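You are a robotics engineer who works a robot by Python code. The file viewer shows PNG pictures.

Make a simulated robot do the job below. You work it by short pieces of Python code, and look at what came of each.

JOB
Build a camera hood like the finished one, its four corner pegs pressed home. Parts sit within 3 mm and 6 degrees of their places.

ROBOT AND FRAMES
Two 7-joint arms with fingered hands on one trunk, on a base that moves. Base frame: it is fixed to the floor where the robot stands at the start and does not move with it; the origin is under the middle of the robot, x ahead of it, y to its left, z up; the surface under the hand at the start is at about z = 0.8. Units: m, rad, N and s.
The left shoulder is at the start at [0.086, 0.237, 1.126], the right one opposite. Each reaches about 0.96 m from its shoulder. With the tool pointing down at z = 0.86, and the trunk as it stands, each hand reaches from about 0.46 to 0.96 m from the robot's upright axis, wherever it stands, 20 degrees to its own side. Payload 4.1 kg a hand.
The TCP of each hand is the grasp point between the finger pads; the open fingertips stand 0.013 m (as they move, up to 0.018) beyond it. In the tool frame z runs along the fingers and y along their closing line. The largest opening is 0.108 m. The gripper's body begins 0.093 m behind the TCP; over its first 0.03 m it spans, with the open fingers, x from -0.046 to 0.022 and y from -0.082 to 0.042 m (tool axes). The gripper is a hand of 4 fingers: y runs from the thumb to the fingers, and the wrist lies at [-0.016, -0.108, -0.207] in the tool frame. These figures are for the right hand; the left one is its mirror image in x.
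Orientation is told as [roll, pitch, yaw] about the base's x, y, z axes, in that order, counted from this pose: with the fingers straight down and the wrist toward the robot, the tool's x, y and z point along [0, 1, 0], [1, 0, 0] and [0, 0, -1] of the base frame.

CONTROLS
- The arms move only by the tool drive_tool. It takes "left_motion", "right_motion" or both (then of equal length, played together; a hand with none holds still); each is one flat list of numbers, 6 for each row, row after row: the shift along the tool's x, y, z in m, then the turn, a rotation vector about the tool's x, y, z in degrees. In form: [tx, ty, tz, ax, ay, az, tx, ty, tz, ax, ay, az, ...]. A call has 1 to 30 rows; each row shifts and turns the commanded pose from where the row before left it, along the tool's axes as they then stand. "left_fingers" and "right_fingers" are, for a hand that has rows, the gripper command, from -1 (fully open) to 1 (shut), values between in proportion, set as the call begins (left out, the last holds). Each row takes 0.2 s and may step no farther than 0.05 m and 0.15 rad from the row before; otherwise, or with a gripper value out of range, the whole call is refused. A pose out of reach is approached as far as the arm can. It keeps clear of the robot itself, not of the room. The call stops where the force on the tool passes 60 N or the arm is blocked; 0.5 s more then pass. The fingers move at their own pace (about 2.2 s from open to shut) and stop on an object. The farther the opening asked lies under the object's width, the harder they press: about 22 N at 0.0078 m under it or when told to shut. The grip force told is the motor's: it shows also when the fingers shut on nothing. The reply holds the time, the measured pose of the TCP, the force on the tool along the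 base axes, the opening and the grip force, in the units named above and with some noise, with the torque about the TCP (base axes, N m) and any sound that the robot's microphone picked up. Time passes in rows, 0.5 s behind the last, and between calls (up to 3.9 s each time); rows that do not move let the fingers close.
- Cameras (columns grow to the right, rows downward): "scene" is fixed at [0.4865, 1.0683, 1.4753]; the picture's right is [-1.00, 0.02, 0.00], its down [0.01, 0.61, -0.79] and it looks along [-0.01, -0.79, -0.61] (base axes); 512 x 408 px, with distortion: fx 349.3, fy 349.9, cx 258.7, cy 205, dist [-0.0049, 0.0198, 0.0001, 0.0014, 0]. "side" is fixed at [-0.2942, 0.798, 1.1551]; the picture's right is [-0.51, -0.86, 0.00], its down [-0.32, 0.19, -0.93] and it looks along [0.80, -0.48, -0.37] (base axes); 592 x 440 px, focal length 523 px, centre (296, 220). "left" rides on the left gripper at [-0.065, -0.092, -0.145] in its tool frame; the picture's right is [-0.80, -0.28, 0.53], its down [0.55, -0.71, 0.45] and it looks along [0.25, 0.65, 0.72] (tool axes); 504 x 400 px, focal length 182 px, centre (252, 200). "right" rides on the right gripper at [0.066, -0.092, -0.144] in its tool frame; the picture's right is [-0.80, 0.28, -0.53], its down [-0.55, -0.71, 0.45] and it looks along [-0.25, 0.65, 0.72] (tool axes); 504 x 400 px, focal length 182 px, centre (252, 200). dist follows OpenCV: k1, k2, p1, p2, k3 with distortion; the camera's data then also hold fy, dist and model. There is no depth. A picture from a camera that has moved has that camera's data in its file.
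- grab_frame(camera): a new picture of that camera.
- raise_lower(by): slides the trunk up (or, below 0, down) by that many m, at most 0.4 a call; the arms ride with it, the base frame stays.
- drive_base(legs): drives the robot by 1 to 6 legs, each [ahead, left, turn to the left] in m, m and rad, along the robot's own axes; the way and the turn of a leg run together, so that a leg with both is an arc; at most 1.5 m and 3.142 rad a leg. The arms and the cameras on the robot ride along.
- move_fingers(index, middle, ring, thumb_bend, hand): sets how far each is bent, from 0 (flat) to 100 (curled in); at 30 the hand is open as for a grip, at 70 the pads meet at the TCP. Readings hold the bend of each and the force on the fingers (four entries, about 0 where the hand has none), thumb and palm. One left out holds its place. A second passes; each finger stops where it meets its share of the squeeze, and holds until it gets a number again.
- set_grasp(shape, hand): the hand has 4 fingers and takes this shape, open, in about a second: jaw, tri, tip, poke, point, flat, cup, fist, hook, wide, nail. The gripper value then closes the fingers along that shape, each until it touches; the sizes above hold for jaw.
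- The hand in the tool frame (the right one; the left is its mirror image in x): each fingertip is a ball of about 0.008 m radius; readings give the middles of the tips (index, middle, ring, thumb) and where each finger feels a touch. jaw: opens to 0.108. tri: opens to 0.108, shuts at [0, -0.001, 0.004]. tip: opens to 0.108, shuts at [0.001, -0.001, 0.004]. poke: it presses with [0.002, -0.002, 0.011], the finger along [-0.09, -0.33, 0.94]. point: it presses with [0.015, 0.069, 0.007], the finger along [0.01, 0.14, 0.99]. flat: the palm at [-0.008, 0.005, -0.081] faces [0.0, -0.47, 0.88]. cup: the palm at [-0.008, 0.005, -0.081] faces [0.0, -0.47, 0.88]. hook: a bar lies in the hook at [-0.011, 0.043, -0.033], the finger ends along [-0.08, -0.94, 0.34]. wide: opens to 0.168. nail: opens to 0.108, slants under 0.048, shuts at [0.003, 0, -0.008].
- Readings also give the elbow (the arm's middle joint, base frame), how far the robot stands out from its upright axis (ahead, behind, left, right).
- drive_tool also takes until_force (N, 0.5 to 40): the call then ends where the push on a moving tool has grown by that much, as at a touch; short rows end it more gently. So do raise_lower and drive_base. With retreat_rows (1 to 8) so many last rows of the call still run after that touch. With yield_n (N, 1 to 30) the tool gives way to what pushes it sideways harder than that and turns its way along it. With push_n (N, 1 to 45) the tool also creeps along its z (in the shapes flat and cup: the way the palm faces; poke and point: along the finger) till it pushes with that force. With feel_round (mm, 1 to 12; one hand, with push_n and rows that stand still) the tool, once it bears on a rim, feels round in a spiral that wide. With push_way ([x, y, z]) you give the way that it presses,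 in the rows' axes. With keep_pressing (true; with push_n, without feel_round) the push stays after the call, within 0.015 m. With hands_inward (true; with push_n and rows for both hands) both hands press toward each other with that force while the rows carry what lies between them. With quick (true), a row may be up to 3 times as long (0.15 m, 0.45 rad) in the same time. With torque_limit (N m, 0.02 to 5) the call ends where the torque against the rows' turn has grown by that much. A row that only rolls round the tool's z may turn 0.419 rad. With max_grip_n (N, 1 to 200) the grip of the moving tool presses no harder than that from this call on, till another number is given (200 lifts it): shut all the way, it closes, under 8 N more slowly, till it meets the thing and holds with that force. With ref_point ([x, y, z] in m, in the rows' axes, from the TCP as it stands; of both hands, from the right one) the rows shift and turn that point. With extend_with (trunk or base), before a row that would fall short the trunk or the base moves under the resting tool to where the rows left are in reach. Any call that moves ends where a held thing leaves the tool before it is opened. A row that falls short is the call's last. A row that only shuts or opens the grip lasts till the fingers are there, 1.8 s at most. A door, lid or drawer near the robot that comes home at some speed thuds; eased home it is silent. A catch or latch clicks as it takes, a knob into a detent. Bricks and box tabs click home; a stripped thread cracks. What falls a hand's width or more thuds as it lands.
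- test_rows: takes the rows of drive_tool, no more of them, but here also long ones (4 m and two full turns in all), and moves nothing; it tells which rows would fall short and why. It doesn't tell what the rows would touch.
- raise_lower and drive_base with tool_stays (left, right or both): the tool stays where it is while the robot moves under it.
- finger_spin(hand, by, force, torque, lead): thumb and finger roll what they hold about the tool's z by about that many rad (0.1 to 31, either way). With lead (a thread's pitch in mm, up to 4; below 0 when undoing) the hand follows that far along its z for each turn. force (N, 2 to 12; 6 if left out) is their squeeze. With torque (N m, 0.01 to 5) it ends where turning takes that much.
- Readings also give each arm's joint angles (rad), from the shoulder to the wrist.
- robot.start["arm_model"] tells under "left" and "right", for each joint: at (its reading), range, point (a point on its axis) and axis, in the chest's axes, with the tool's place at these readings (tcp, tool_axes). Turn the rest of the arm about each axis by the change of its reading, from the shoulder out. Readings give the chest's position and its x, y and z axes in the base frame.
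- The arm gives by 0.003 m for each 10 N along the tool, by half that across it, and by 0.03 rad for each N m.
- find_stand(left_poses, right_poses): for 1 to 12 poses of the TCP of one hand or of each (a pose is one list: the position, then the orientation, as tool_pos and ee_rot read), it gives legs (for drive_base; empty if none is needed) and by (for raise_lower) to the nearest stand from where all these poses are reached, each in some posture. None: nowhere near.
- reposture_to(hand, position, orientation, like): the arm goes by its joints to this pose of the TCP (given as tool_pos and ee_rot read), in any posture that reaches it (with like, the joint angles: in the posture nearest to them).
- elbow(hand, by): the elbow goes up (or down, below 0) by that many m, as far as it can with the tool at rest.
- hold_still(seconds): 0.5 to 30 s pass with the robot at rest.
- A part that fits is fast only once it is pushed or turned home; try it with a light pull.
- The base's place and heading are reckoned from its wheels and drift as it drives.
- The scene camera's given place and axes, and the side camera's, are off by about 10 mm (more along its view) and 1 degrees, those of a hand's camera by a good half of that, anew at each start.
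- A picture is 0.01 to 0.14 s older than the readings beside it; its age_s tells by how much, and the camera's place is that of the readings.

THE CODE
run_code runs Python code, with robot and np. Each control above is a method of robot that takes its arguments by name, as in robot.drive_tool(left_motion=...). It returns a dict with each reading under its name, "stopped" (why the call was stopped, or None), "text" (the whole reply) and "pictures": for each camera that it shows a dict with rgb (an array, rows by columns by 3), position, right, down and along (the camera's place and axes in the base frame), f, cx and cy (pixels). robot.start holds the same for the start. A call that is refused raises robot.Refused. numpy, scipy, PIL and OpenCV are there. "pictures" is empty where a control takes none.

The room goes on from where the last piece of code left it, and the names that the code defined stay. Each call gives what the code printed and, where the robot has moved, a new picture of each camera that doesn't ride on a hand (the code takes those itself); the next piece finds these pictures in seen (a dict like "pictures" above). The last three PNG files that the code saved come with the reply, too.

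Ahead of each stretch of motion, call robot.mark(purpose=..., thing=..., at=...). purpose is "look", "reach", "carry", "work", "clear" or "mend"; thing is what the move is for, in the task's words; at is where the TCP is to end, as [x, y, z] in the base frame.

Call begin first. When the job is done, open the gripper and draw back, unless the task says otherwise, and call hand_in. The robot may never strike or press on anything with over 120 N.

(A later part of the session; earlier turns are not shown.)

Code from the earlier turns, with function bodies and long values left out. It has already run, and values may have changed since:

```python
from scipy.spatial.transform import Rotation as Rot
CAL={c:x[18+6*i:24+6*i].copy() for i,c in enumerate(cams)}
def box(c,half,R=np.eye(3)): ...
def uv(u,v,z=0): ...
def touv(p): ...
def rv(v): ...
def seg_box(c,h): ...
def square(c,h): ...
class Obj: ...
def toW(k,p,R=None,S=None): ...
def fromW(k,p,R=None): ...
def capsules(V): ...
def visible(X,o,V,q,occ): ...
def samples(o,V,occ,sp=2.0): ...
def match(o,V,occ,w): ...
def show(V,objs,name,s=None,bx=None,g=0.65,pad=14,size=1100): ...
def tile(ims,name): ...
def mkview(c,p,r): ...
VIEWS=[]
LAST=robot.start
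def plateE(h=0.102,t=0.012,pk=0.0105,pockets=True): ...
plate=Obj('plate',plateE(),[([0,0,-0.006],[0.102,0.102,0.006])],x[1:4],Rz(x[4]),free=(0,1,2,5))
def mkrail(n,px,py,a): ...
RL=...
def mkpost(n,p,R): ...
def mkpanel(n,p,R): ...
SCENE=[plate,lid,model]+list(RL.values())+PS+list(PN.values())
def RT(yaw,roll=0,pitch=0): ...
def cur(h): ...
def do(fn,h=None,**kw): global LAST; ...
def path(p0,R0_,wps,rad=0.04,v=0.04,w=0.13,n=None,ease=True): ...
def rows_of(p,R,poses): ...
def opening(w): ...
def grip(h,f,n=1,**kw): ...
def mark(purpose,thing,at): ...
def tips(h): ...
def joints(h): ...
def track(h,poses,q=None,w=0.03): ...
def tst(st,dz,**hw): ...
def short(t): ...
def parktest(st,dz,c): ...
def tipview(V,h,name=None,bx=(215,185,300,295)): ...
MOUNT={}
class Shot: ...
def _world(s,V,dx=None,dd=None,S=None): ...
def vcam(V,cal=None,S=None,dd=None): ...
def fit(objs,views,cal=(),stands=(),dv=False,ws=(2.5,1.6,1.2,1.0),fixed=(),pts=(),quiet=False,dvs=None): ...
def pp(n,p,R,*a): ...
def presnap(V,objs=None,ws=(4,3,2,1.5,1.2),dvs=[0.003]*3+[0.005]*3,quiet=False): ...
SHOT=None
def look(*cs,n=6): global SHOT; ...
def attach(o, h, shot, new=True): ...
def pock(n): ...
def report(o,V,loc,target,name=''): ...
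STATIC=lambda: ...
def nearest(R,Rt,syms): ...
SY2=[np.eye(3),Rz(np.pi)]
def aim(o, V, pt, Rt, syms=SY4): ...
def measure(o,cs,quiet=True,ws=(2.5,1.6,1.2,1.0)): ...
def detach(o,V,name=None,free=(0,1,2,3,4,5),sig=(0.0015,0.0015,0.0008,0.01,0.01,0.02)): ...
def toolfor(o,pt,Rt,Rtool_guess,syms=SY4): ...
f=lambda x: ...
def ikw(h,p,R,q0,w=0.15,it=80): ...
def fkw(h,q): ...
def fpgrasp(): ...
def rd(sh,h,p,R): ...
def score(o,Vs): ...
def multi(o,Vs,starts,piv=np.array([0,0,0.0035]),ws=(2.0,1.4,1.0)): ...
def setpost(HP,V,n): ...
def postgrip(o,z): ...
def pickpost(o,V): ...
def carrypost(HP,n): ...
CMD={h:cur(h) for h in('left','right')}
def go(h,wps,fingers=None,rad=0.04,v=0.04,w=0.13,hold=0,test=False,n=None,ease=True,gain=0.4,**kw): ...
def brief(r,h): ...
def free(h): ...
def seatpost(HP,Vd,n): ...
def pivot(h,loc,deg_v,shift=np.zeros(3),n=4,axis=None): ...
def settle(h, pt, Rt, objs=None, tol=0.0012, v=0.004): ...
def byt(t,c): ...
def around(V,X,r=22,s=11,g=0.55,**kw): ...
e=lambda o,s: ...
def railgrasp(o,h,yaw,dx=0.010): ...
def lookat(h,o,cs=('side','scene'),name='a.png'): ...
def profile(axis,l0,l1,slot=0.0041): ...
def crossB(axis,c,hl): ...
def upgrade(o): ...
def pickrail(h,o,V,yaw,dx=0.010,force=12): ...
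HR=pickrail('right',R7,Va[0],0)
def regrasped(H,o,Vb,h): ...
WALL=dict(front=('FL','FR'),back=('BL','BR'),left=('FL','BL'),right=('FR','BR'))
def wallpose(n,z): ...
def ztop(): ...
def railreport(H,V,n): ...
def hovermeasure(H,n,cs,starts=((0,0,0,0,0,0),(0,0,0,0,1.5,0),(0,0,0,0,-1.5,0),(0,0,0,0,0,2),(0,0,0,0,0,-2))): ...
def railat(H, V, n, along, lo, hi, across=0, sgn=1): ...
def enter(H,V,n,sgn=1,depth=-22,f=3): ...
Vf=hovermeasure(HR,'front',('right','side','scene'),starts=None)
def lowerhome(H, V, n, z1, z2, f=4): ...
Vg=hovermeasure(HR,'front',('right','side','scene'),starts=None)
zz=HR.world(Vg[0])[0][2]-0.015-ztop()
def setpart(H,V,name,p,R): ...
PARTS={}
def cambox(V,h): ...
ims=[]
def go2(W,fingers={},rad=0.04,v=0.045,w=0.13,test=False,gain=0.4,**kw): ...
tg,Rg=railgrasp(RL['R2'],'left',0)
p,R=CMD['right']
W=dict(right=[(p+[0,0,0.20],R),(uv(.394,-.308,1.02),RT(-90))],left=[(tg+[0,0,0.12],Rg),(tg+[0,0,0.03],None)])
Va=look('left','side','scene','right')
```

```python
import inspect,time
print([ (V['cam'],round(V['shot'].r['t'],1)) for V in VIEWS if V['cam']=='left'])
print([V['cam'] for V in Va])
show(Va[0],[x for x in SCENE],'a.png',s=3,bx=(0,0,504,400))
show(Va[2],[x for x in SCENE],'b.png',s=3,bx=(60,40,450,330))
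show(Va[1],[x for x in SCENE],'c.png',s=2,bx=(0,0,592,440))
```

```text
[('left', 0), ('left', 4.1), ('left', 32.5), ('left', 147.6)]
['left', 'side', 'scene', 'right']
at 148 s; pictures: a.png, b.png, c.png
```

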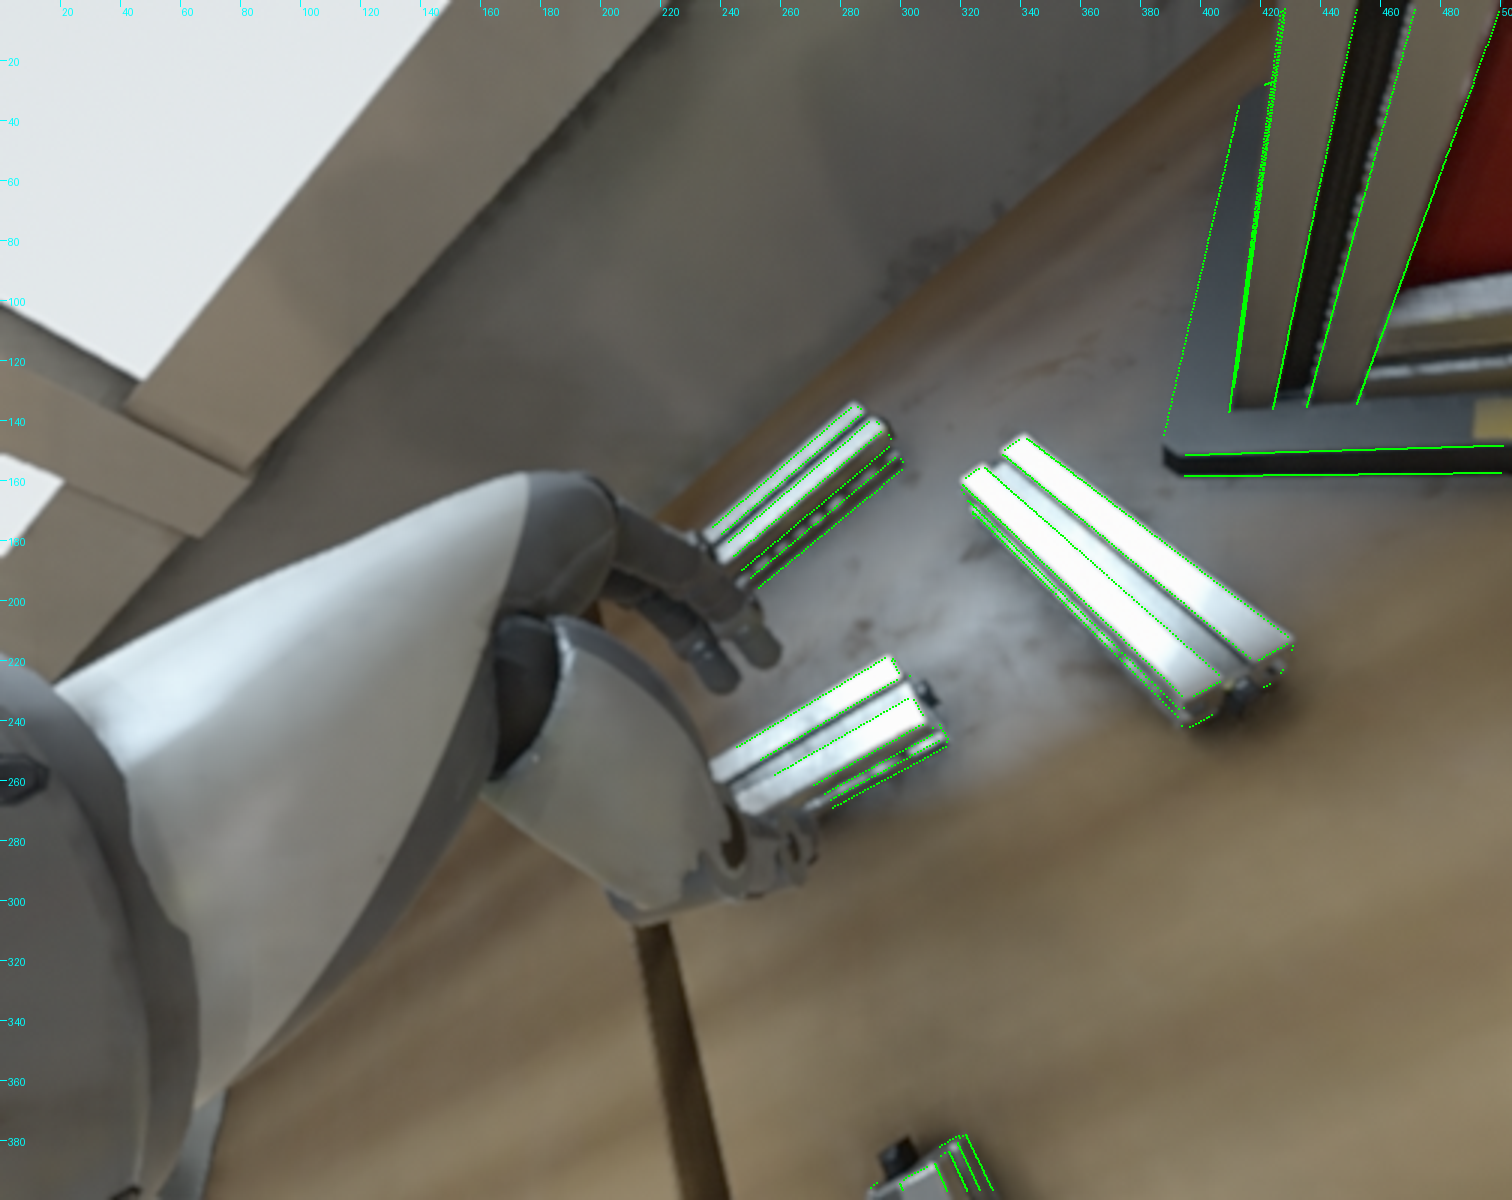

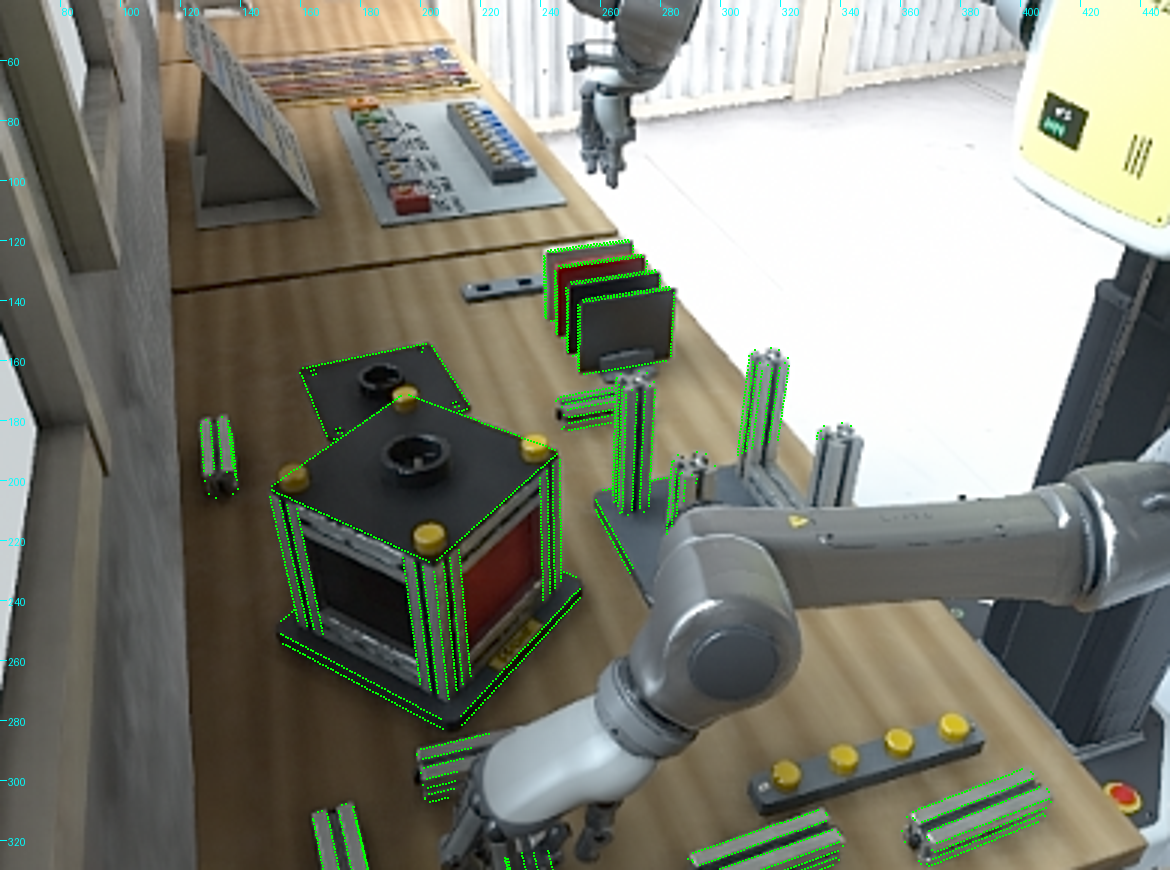

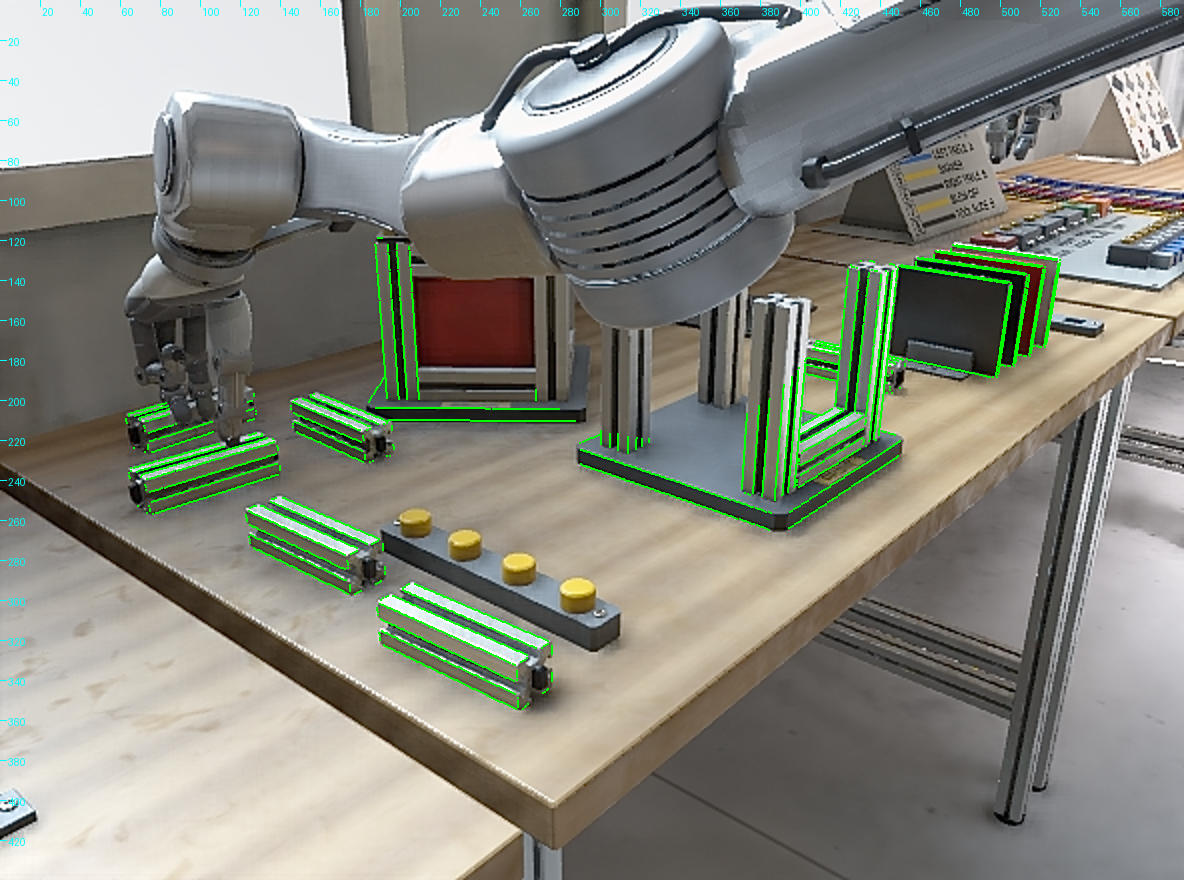

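```python
LV=[V for V in VIEWS if V['cam']=='left']
print([[o.name for o in V['objs']] for V in LV])
c0=CAL['left'].copy()
fit([],LV,cal=['left'],dv=True,fixed=STATIC(),ws=(2,1.5,1.2))
print(c0,CAL['left']); print([np.round(V['shot'].dl['left']*1000,1) for V in LV])
o=RL['R2']; o.sig=(0.002,0.002,0.0005,0.1,0.1,0.05)
fit([o],Va[:3],dv=True,fixed=[x for x in SCENE if x is not o and not x.hand],ws=(2,1.4,1))
show(Va[0],[o],'a.png',pad=40)
tg,Rg=railgrasp(o,'left',0); t,R=SHOT.pose('left'); print(touv(tg)*1000,touv(t)*1000)
tips('left')
```

```text
[['plate', 'lid', 'model', 'R1', 'R2', 'R3', 'R4', 'R5', 'R6', 'R7', 'R8', 'post0', 'post1', 'post2', 'post3', 'k1', 'k2', 'red', 'white'], ['plate', 'lid', 'model', 'R1', 'R2', 'R3', 'R4', 'R5', 'R6', 'R7', 'R8', 'post0', 'post1', 'post2', 'post3', 'k1', 'k2', 'red', 'white'], ['plate', 'lid', 'model', 'R1', 'R2', 'R3', 'R4', 'R5', 'R6', 'R7', 'R8', 'post1', 'post2', 'post3', 'k1', 'k2', 'red', 'white', 'fallen'], ['plate', 'lid', 'model', 'R1', 'R2', 'R3', 'R4', 'R5', 'R6', 'R8', 'k1', 'k2', 'red', 'white', 'BL', 'BR', 'FL', 'FR', 'Rfront_b']]
rms px 0.55 n 5656
left [-3.9 -4.8  1.4 -0.5  6.6  2.3] sd [0.65 0.66 0.62 0.91 0.95 0.81]
 dl 0 left [0.2 1.6 1.2] [ 0.  -1.  -0.1] sd [0.6 0.6 0.6 1.  1.1 0.8]
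 dl 4.1 left [ 0.5 -0.2 -0.5] [-0.3 -0.1  0.7] sd [0.7 0.7 0.7 1.  1.1 0.9]
 dl 32.5 left [ 0.  -0.4 -0.6] [-0.8  0.7  0.6] sd [0.7 0.7 0.7 1.  1.1 0.9]
 dl 147.6 left [ 0.4 -0.9  0.5] [ 0.9  0.3 -0.9] sd [0.6 0.6 0.6 1.2 1.2 0.9]
[-0.0042 -0.0041  0.0011 -0.0012  0.0076  0.0025] [-0.0039 -0.0048  0.0014 -0.0005  0.0066  0.0023]
[array([-0.3,  1.6,  1.2,  0.3, -1. , -0.1]), array([ 0.5, -0. , -0.5, -0.2, -0.2,  0.7]), array([ 0.1, -0.4, -0.6, -1. ,  0.4,  0.6]), array([ 0.7, -0.7,  0.5,  0.7,  0.6, -0.9])]
rms px 0.40 n 5848
R2      uvz [705.  471.1 815.2] rpy [ 0.    0.   85.59] sd [0.15 0.16 0.15 3.43]
 dl 147.6 left [ 0.3 -0.9  0.3] [ 0.2 -0.1 -0.5] sd [0.1 0.1 0.2 1.1 1.1 0.6]
[703.763  461.1629 827.6516] [703.0409 458.6689 860.0203]
[[-8.8, 30.9, 3.6], [9.7, 32.2, 3.7], [27.0, -8.2, -60.2], [3.0, -32.0, 3.2]] [0.0, 0.0, 0.0, 0.1, 0.1, 0.0] [52.0, 52.0, 95.0, 53.0]
at 148 s; pictures: a.png
```

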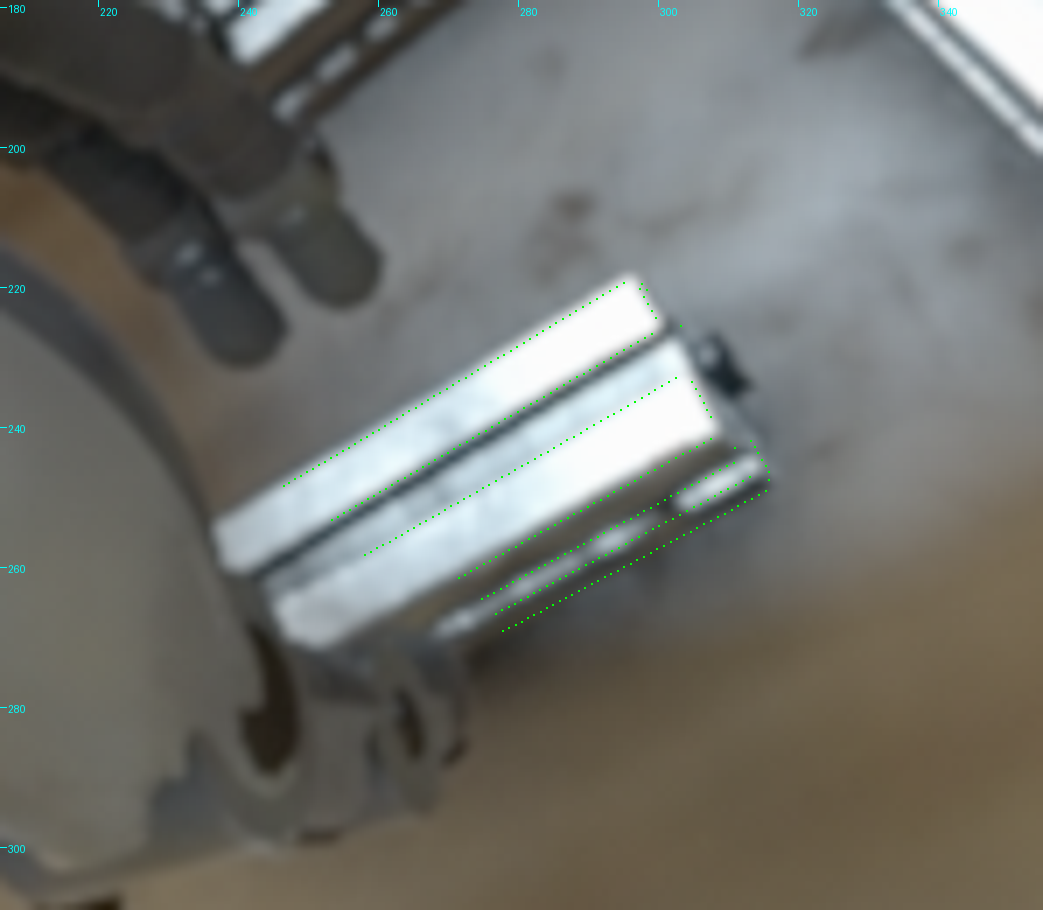

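```python
h='left'; o=RL['R2']
H=pickrail(h,o,Va[0],0)
regrasped(H,o,[VIEWS[-1]],h); show(VIEWS[-1],[H],'b.png',pad=25)
print(LAST['text'])
```

```text
t148.9 left uvz [704.  460.9 830. ] rpy [-0.23  0.11 -4.18] F [-0.1  0.4  1. ] T [0.03 0.01 0.  ] open 48.2 grip 0.1
   lag [ 0.5 -1.1  2.7] [-0.21  0.13  0.2 ]
true err [-1.7  0.6 -2.4]
t149.5 left uvz [702.7 462.4 827. ] rpy [-0.11  0.11 -4.18] F [-0.2  0.2 -0.5] T [ 0.    0.01 -0.02] open 48.2 grip 0.1
   lag [0.8 0.2 1. ] [-0.01  0.07  0.12]
t151.0 left uvz [702.8 462.3 827.1] rpy [-0.11  0.11 -4.18] F [-0.1 -0.4  0.4] T [ 0.    0.   -0.01] open 26.4 grip 12.2
[[-9.2, 18.6, 4.2], [9.6, 18.7, 3.8], [26.2, -7.1, -60.9], [1.1, -23.6, 3.6]] [2.9, 1.8, 0.1, 0.0, 4.9, 0.0] [62.0, 61.0, 95.0, 59.0]
[[-0.0089, 0.012, 0.0044], [0.0092, 0.0133, 0.004], None, [0.0007, -0.017, 0.0027]]
rms px 0.55 n 90
R2 in hand [10.4  1.  12.3] sd [ 0.27  0.55  0.95 11.38 13.72 11.31]
scores [np.float64(18.6), np.float64(24.0), np.float64(32.2), np.float64(19.4), np.float64(21.6), np.float64(21.6), np.float64(24.3), np.float64(26.7), np.float64(21.4)]
in hand [10.4 -4.3 12.2] turned [0.22 0.15 1.13]
t: 151.0
left_tool_pos: [0.5209, 0.6581, 0.8271]
left_ee_rot: [-0.002, 0.002, 0.246]
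left_wrist_force: [0.0, -0.4, 0.4]
left_mean force: [0.17, 0.01, 0.18]
left_ft_torque: [0.0, 0.0, -0.01]
left_opening: 0.0264
left_finger_force: 12.2
left_shape: tri
left_bend: [62.0, 61.0, 95.0, 59.0]
left_finger forces: [2.9, 1.8, 0.1, 0.0, 4.9, 0.0]
left_fingertips: [[-0.0092, 0.0186, 0.0042], [0.0096, 0.0187, 0.0038], [0.0262, -0.0071, -0.0609], [0.0011, -0.0236, 0.0036]]
left_touch: [[-0.0089, 0.012, 0.0044], [0.0092, 0.0133, 0.004], -, [0.0007, -0.017, 0.0027]]
left_joint angles: [0.852, 0.691, -0.731, 0.951, 0.908, -0.819, 0.241]
left_elbow: [0.0885, 0.5299, 1.081]
right_tool_pos: [0.4672, -0.167, 1.0198]
right_ee_rot: [-0.001, -0.006, -1.254]
right_wrist_force: [-0.6, 0.0, -0.4]
right_mean force: [-0.1, -0.15, 0.23]
right_ft_torque: [0.02, 0.0, -0.03]
right_opening: 0.0314
right_finger_force: 0.0
right_shape: tri
right_bend: [59.0, 60.0, 95.0, 58.0]
right_finger forces: [0.0, 0.0, 0.0, 0.0, 0.1, 0.0]
right_fingertips: [[0.0089, 0.0219, 0.0043], [-0.0088, 0.0208, 0.0041], [-0.0269, -0.0077, -0.059], [-0.0013, -0.0237, 0.003]]
right_joint angles: [1.761, 1.243, -1.922, 1.963, -1.724, 1.648, -0.545]
right_elbow: [0.3547, -0.3542, 1.3918]
left joints allow a turn about the tool's z of: [0.349, -1.222]
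trunk travel left (down, up): [-0.754, 0.186]
robot x, y, heading: [-0.1294, 0.0093, 0.334]
stands out: [0.888, 0.289, 0.503, 0.585]
chest position: [-0.1212, 0.0089, 1.2466]
chest axes: [[0.9449, 0.3274, -0.0046], [-0.3274, 0.9449, 0.0], [0.0043, 0.0015, 1.0]]
at 151 s; pictures: scene, side, a.png, b.png
```

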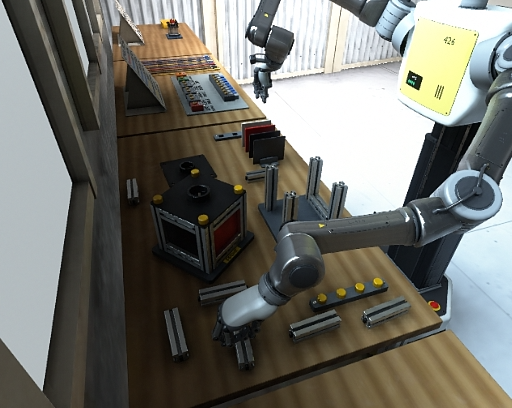

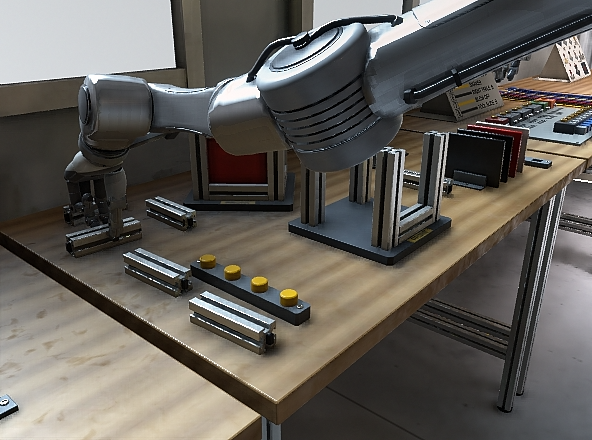

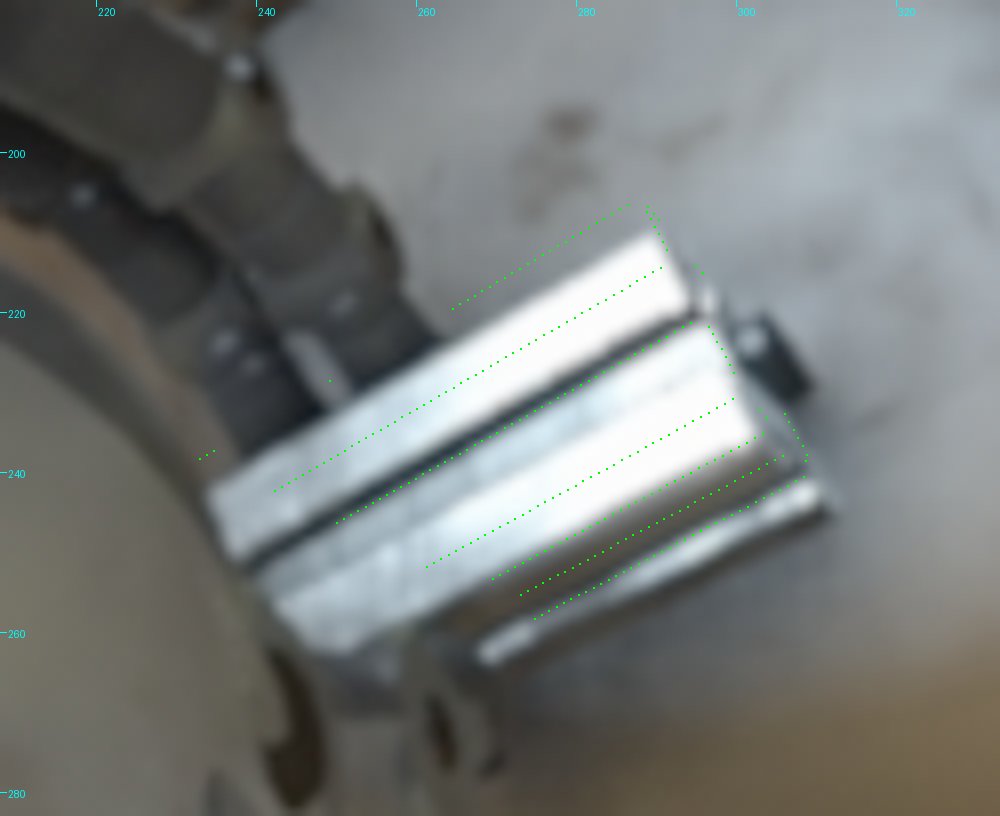

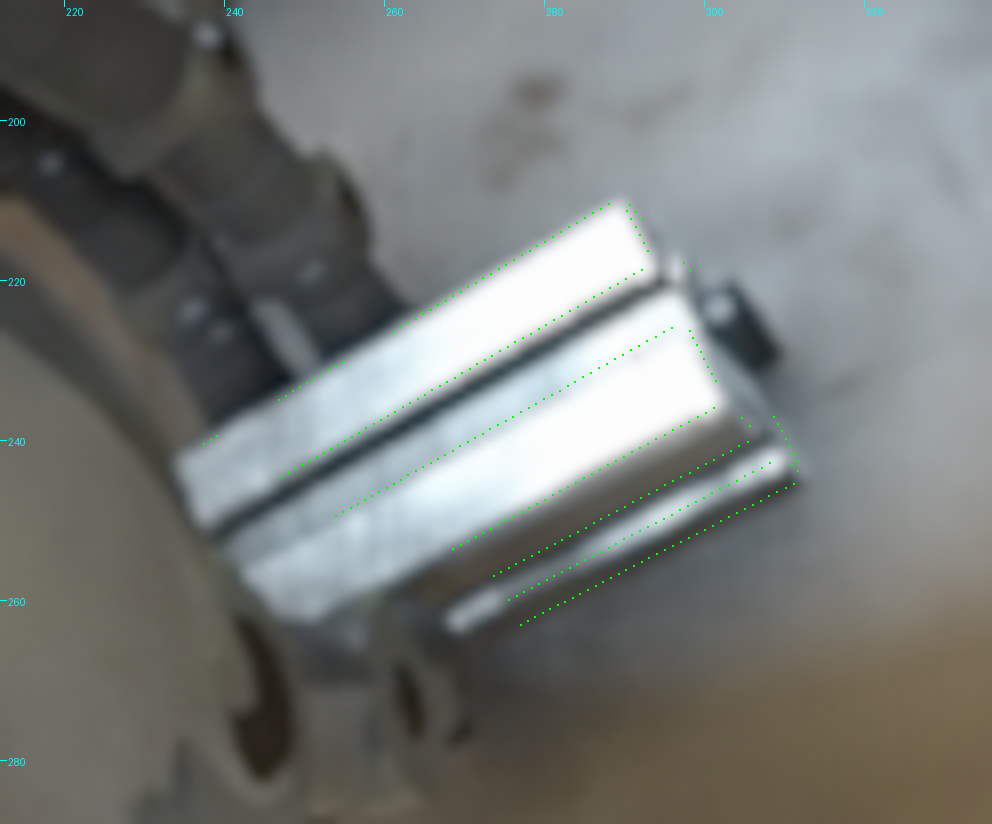

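```python
n='back'; print(WALL)
c,Rw=wallpose(n,ztop()+0.026); t,Rt=toolfor(H,c,Rw,RT(0),SY2)
p0=CMD[h][0]
W=[(p0+[0,0,0.06],None),(uv(.66,.44,.97),None),(uv(.53,.30,1.045),Rt),(t+[0,0,0.04],Rt),(t,Rt)]
print(touv(t)*1000, go(h,W,test=True))
tb,_=toolfor(H,*wallpose(n,plate.p[2]+0.015),RT(0),SY2); print(go(h,W+[(tb,None)],test=True))
mark('carry','back bottom rail',tb)
go(h,W,v=0.04,rad=0.05); joints(h)
Vd=hovermeasure(H,n,(h,'side','scene')); railreport(H,Vd[0],n)
```

```text
{'front': ('FL', 'FR'), 'back': ('BL', 'BR'), 'left': ('FL', 'BL'), 'right': ('FR', 'BR')}
[ 493.7033  129.9008 1003.5382] True
True
t155.5 left uvz [ 491.1  131.1 1002.5] rpy [-0.23 -0.29  1.89] F [-0.6 -0.4 -0.7] T [-0.01 -0.02  0.01] open 25.2 grip 12.2
   lag [-2.6  1.2 -1. ] [ 0.1  -0.21  0.06]
left q [ 0.908  0.595 -0.925  2.129  0.511 -1.799  1.321] marg [2.06 1.   1.64 0.38 2.35 0.21 1.68] elbow [0.272 0.439 1.076] chest [-0.1231, 0.0093, 1.2472] [-0.1294, 0.0093, 0.334]
scores [np.float64(77.9), np.float64(77.6), np.float64(78.6), np.float64(78.8), np.float64(77.8)]
in hand [10.  -3.9 12.2] turned [ 1.73 -1.02  0.76]
rms px 0.42 n 6413
R2 in hand [ 9.8 -3.8 12.1] sd [0.21 0.21 0.36 9.19 8.22 5.16]
 dl 155.5 left [ 2.9 -1.9  0.6] [ 2.   3.4 -3.6] sd [0.1 0.1 0.1 0.6 0.7 0.4]
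back ends (along,across,up) mm: [-1.3  0.3 11.6] [-1.4 -1.9  9.7] roll 1.9
at 155 s; pictures: scene, side, a.png, b.png
```

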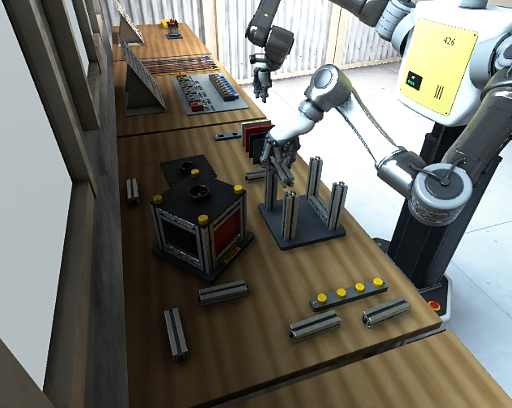

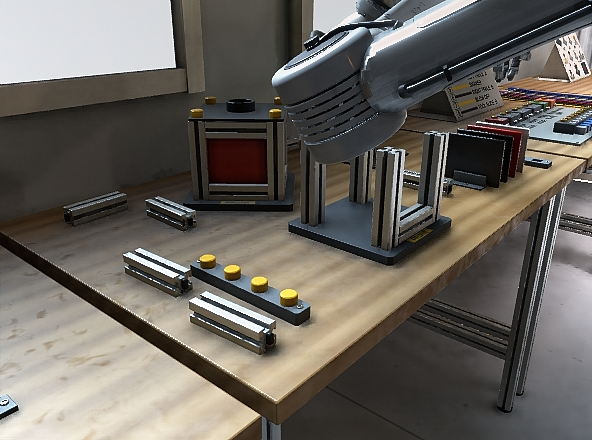

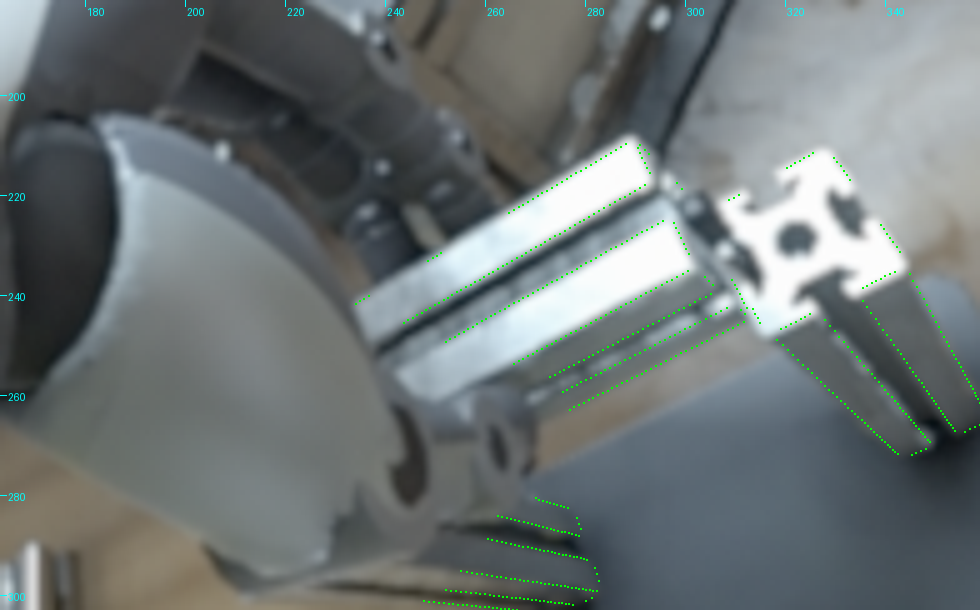

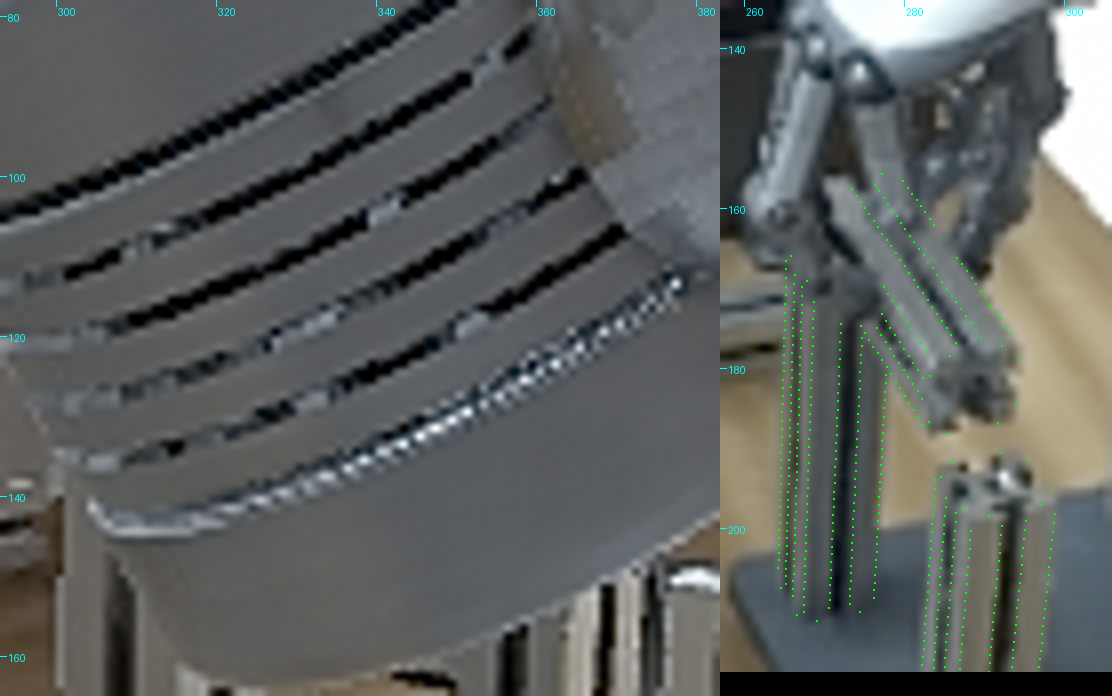

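```python
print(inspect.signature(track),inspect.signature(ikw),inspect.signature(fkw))
r=do('elbow',h,hand=h,by=0.18); joints(h); print(r['stopped'])
CMD[h]=cur(h)
Vd=hovermeasure(H,n,(h,'side','scene'),starts=None); railreport(H,Vd[0],n)
```

```text
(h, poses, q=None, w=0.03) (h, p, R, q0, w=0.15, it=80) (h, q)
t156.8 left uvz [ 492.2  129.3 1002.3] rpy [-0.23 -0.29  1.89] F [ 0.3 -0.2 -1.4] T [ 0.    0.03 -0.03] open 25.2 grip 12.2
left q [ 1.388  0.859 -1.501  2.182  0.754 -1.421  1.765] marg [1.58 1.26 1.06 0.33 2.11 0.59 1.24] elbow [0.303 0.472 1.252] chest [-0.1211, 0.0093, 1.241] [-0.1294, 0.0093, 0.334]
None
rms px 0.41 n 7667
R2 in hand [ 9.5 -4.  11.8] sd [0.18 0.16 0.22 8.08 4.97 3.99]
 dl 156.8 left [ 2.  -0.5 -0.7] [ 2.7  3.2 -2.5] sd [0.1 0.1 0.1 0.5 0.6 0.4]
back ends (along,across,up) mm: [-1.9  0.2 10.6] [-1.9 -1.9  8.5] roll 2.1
at 157 s; pictures: scene, side, a.png, b.png
```

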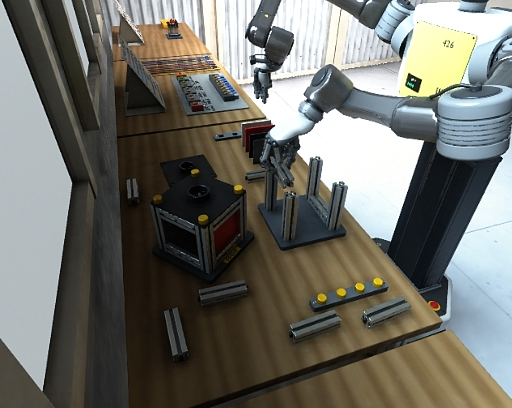

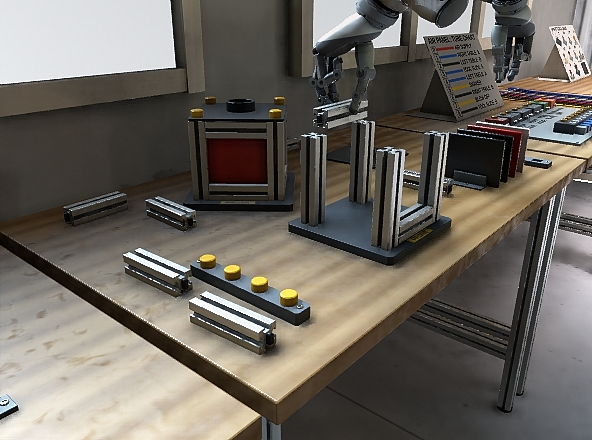

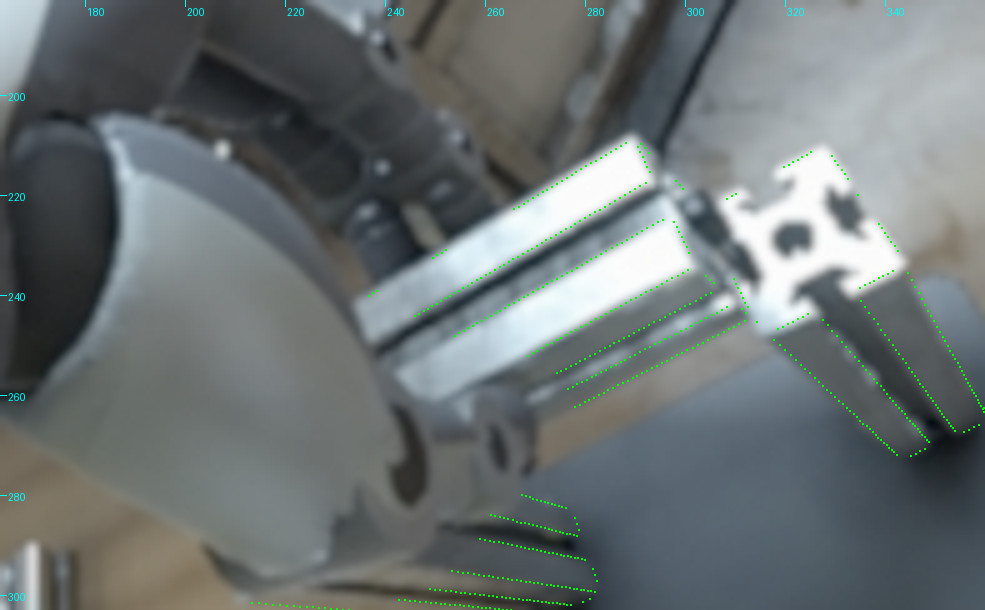

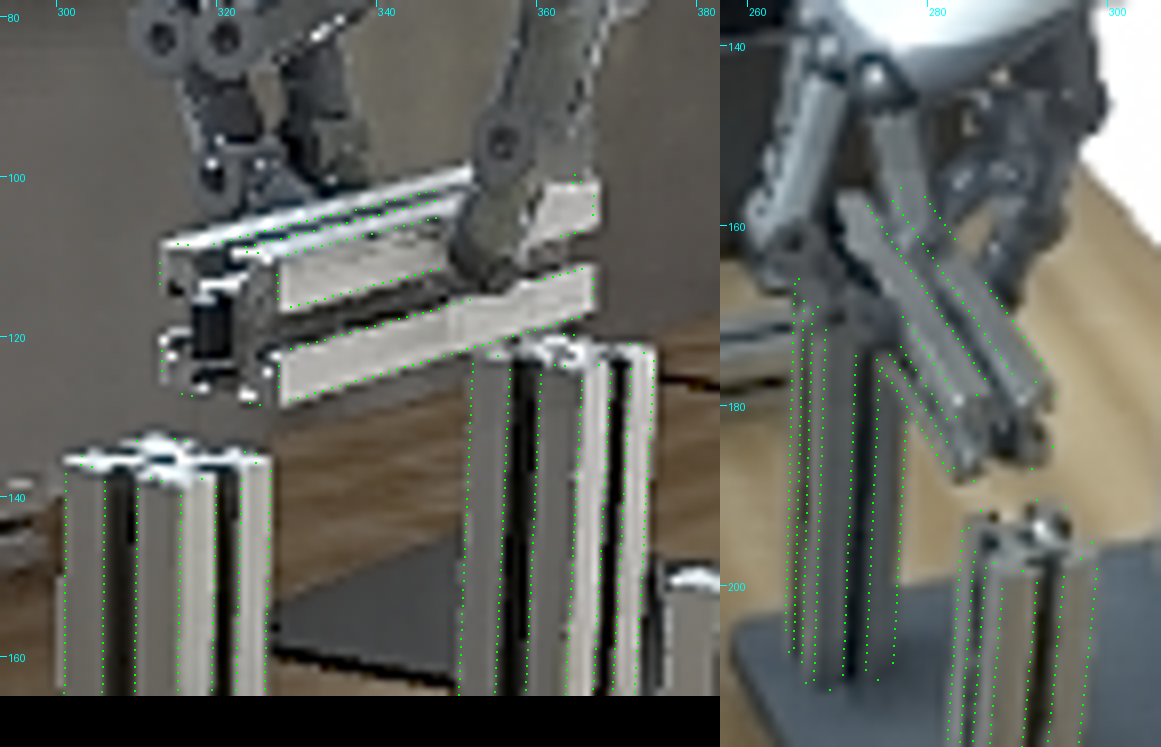

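```python
r=enter(H,Vd[0],n); print(r['stopped'])
Vd=hovermeasure(H,n,(h,'side','scene'),starts=None); railreport(H,Vd[0],n); tips(h)
```

```text
t160.6 left uvz [489.7 132.4 971.5] rpy [ 1.09 -2.46  2.75] F [-0.3 -0.5 -0.3] T [ 0.01  0.01 -0.01] open 25.2 grip 11.6
   lag [-1.3  1.4  0.8] [ 0.27 -0.02 -0.19]
None
rms px 0.41 n 7569
R2 in hand [ 9.6 -3.7 12.5] sd [0.21 0.17 0.21 8.25 5.54 4.43]
 dl 160.6 left [ 2.3 -0.9  0.6] [ 3.5  1.9 -0.3] sd [0.1 0.1 0.1 0.5 0.6 0.4]
back ends (along,across,up) mm: [  1.1   0.6 -20.7] [  1.1   0.7 -20.4] roll -0.3
[[-10.4, 17.2, 4.1], [8.8, 19.3, 4.2], [26.8, -4.9, -70.9], [0.6, -22.4, 2.7]] [6.4, 5.1, 0.0, 0.0, 11.2, 0.0] [62.0, 62.0, 100.0, 59.0]
at 161 s; pictures: scene, side, a.png, b.png
```

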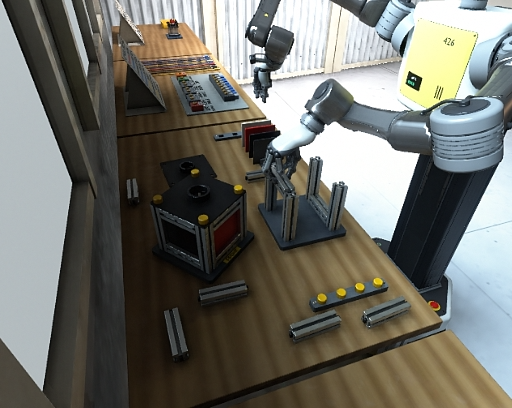

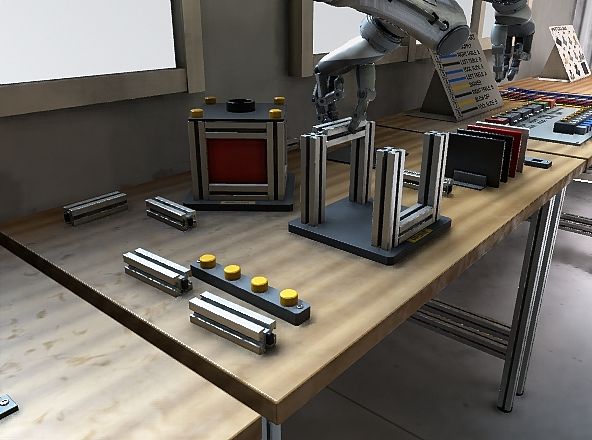

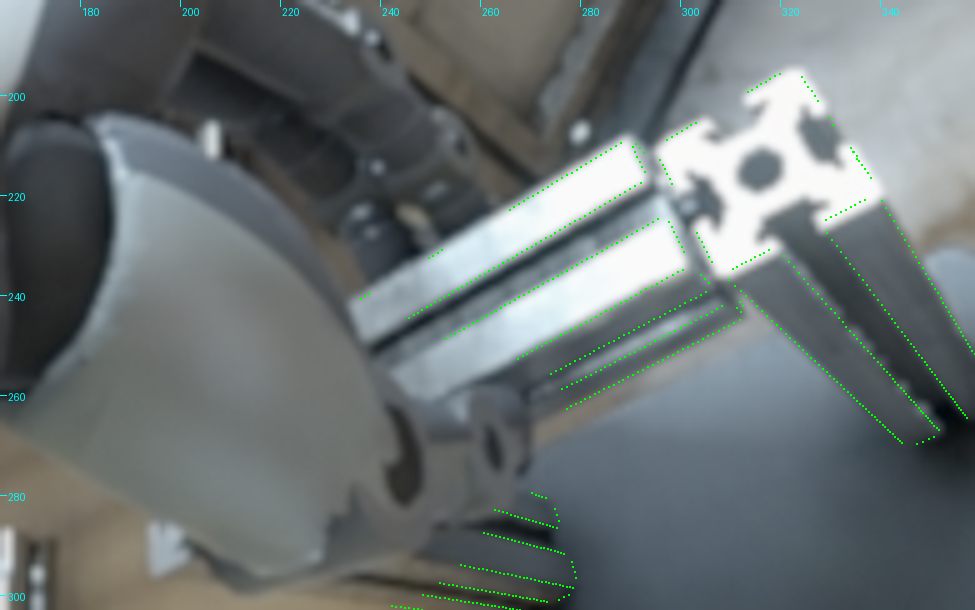

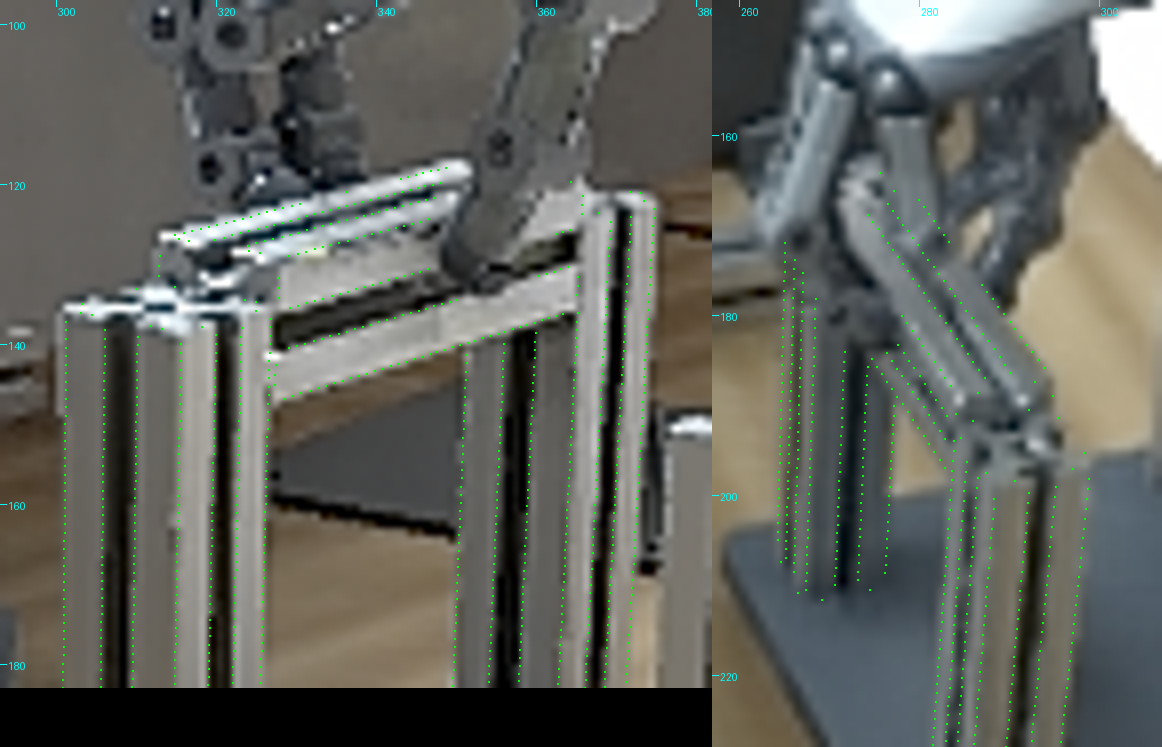

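```python
V=Vd[0]
r=go(h,[railat(H,V,n,0,z,z) for z in(-35,-118)],v=0.012,rad=0.004,until_force=4); print(r['stopped']); joints(h)
Vd=hovermeasure(H,n,(h,'side','scene'),starts=None); railreport(H,Vd[0],n); tips(h)
```

```text
t165.0 left uvz [490.7 132.1 874.1] rpy [ 0.69 -2.18  2.69] F [ 0.2 -0.3 -0.3] T [-0.04 -0.01  0.  ] open 25.4 grip 11.8
   lag [0.2 0.8 0. ] [-0.23 -0.   -0.02]
None
left q [ 1.171  0.744 -1.641  2.021  0.426 -1.349  1.843] marg [1.8  1.15 0.92 0.49 2.44 0.66 1.16] elbow [0.298 0.46  1.166] chest [-0.1221, 0.0084, 1.2481] [-0.1294, 0.0093, 0.334]
rms px 0.40 n 6849
R2 in hand [ 9.6 -3.9 12.9] sd [ 0.54  0.21  0.26 11.92  7.98  5.42]
 dl 165.0 left [ 2.4 -1.7  0.5] [ 1.7  3.  -0.1] sd [0.1 0.1 0.1 0.5 0.4 0.5]
back ends (along,across,up) mm: [  -0.1   -0.1 -117.7] [  -0.1   -0.1 -119.2] roll 0.2
[[-10.4, 17.2, 4.1], [8.8, 19.3, 4.2], [26.8, -4.9, -70.9], [0.6, -22.4, 2.7]] [6.2, 5.1, 0.0, 0.1, 11.2, 0.1] [62.0, 62.0, 100.0, 59.0]
at 165 s; pictures: scene, side, a.png, b.png
```

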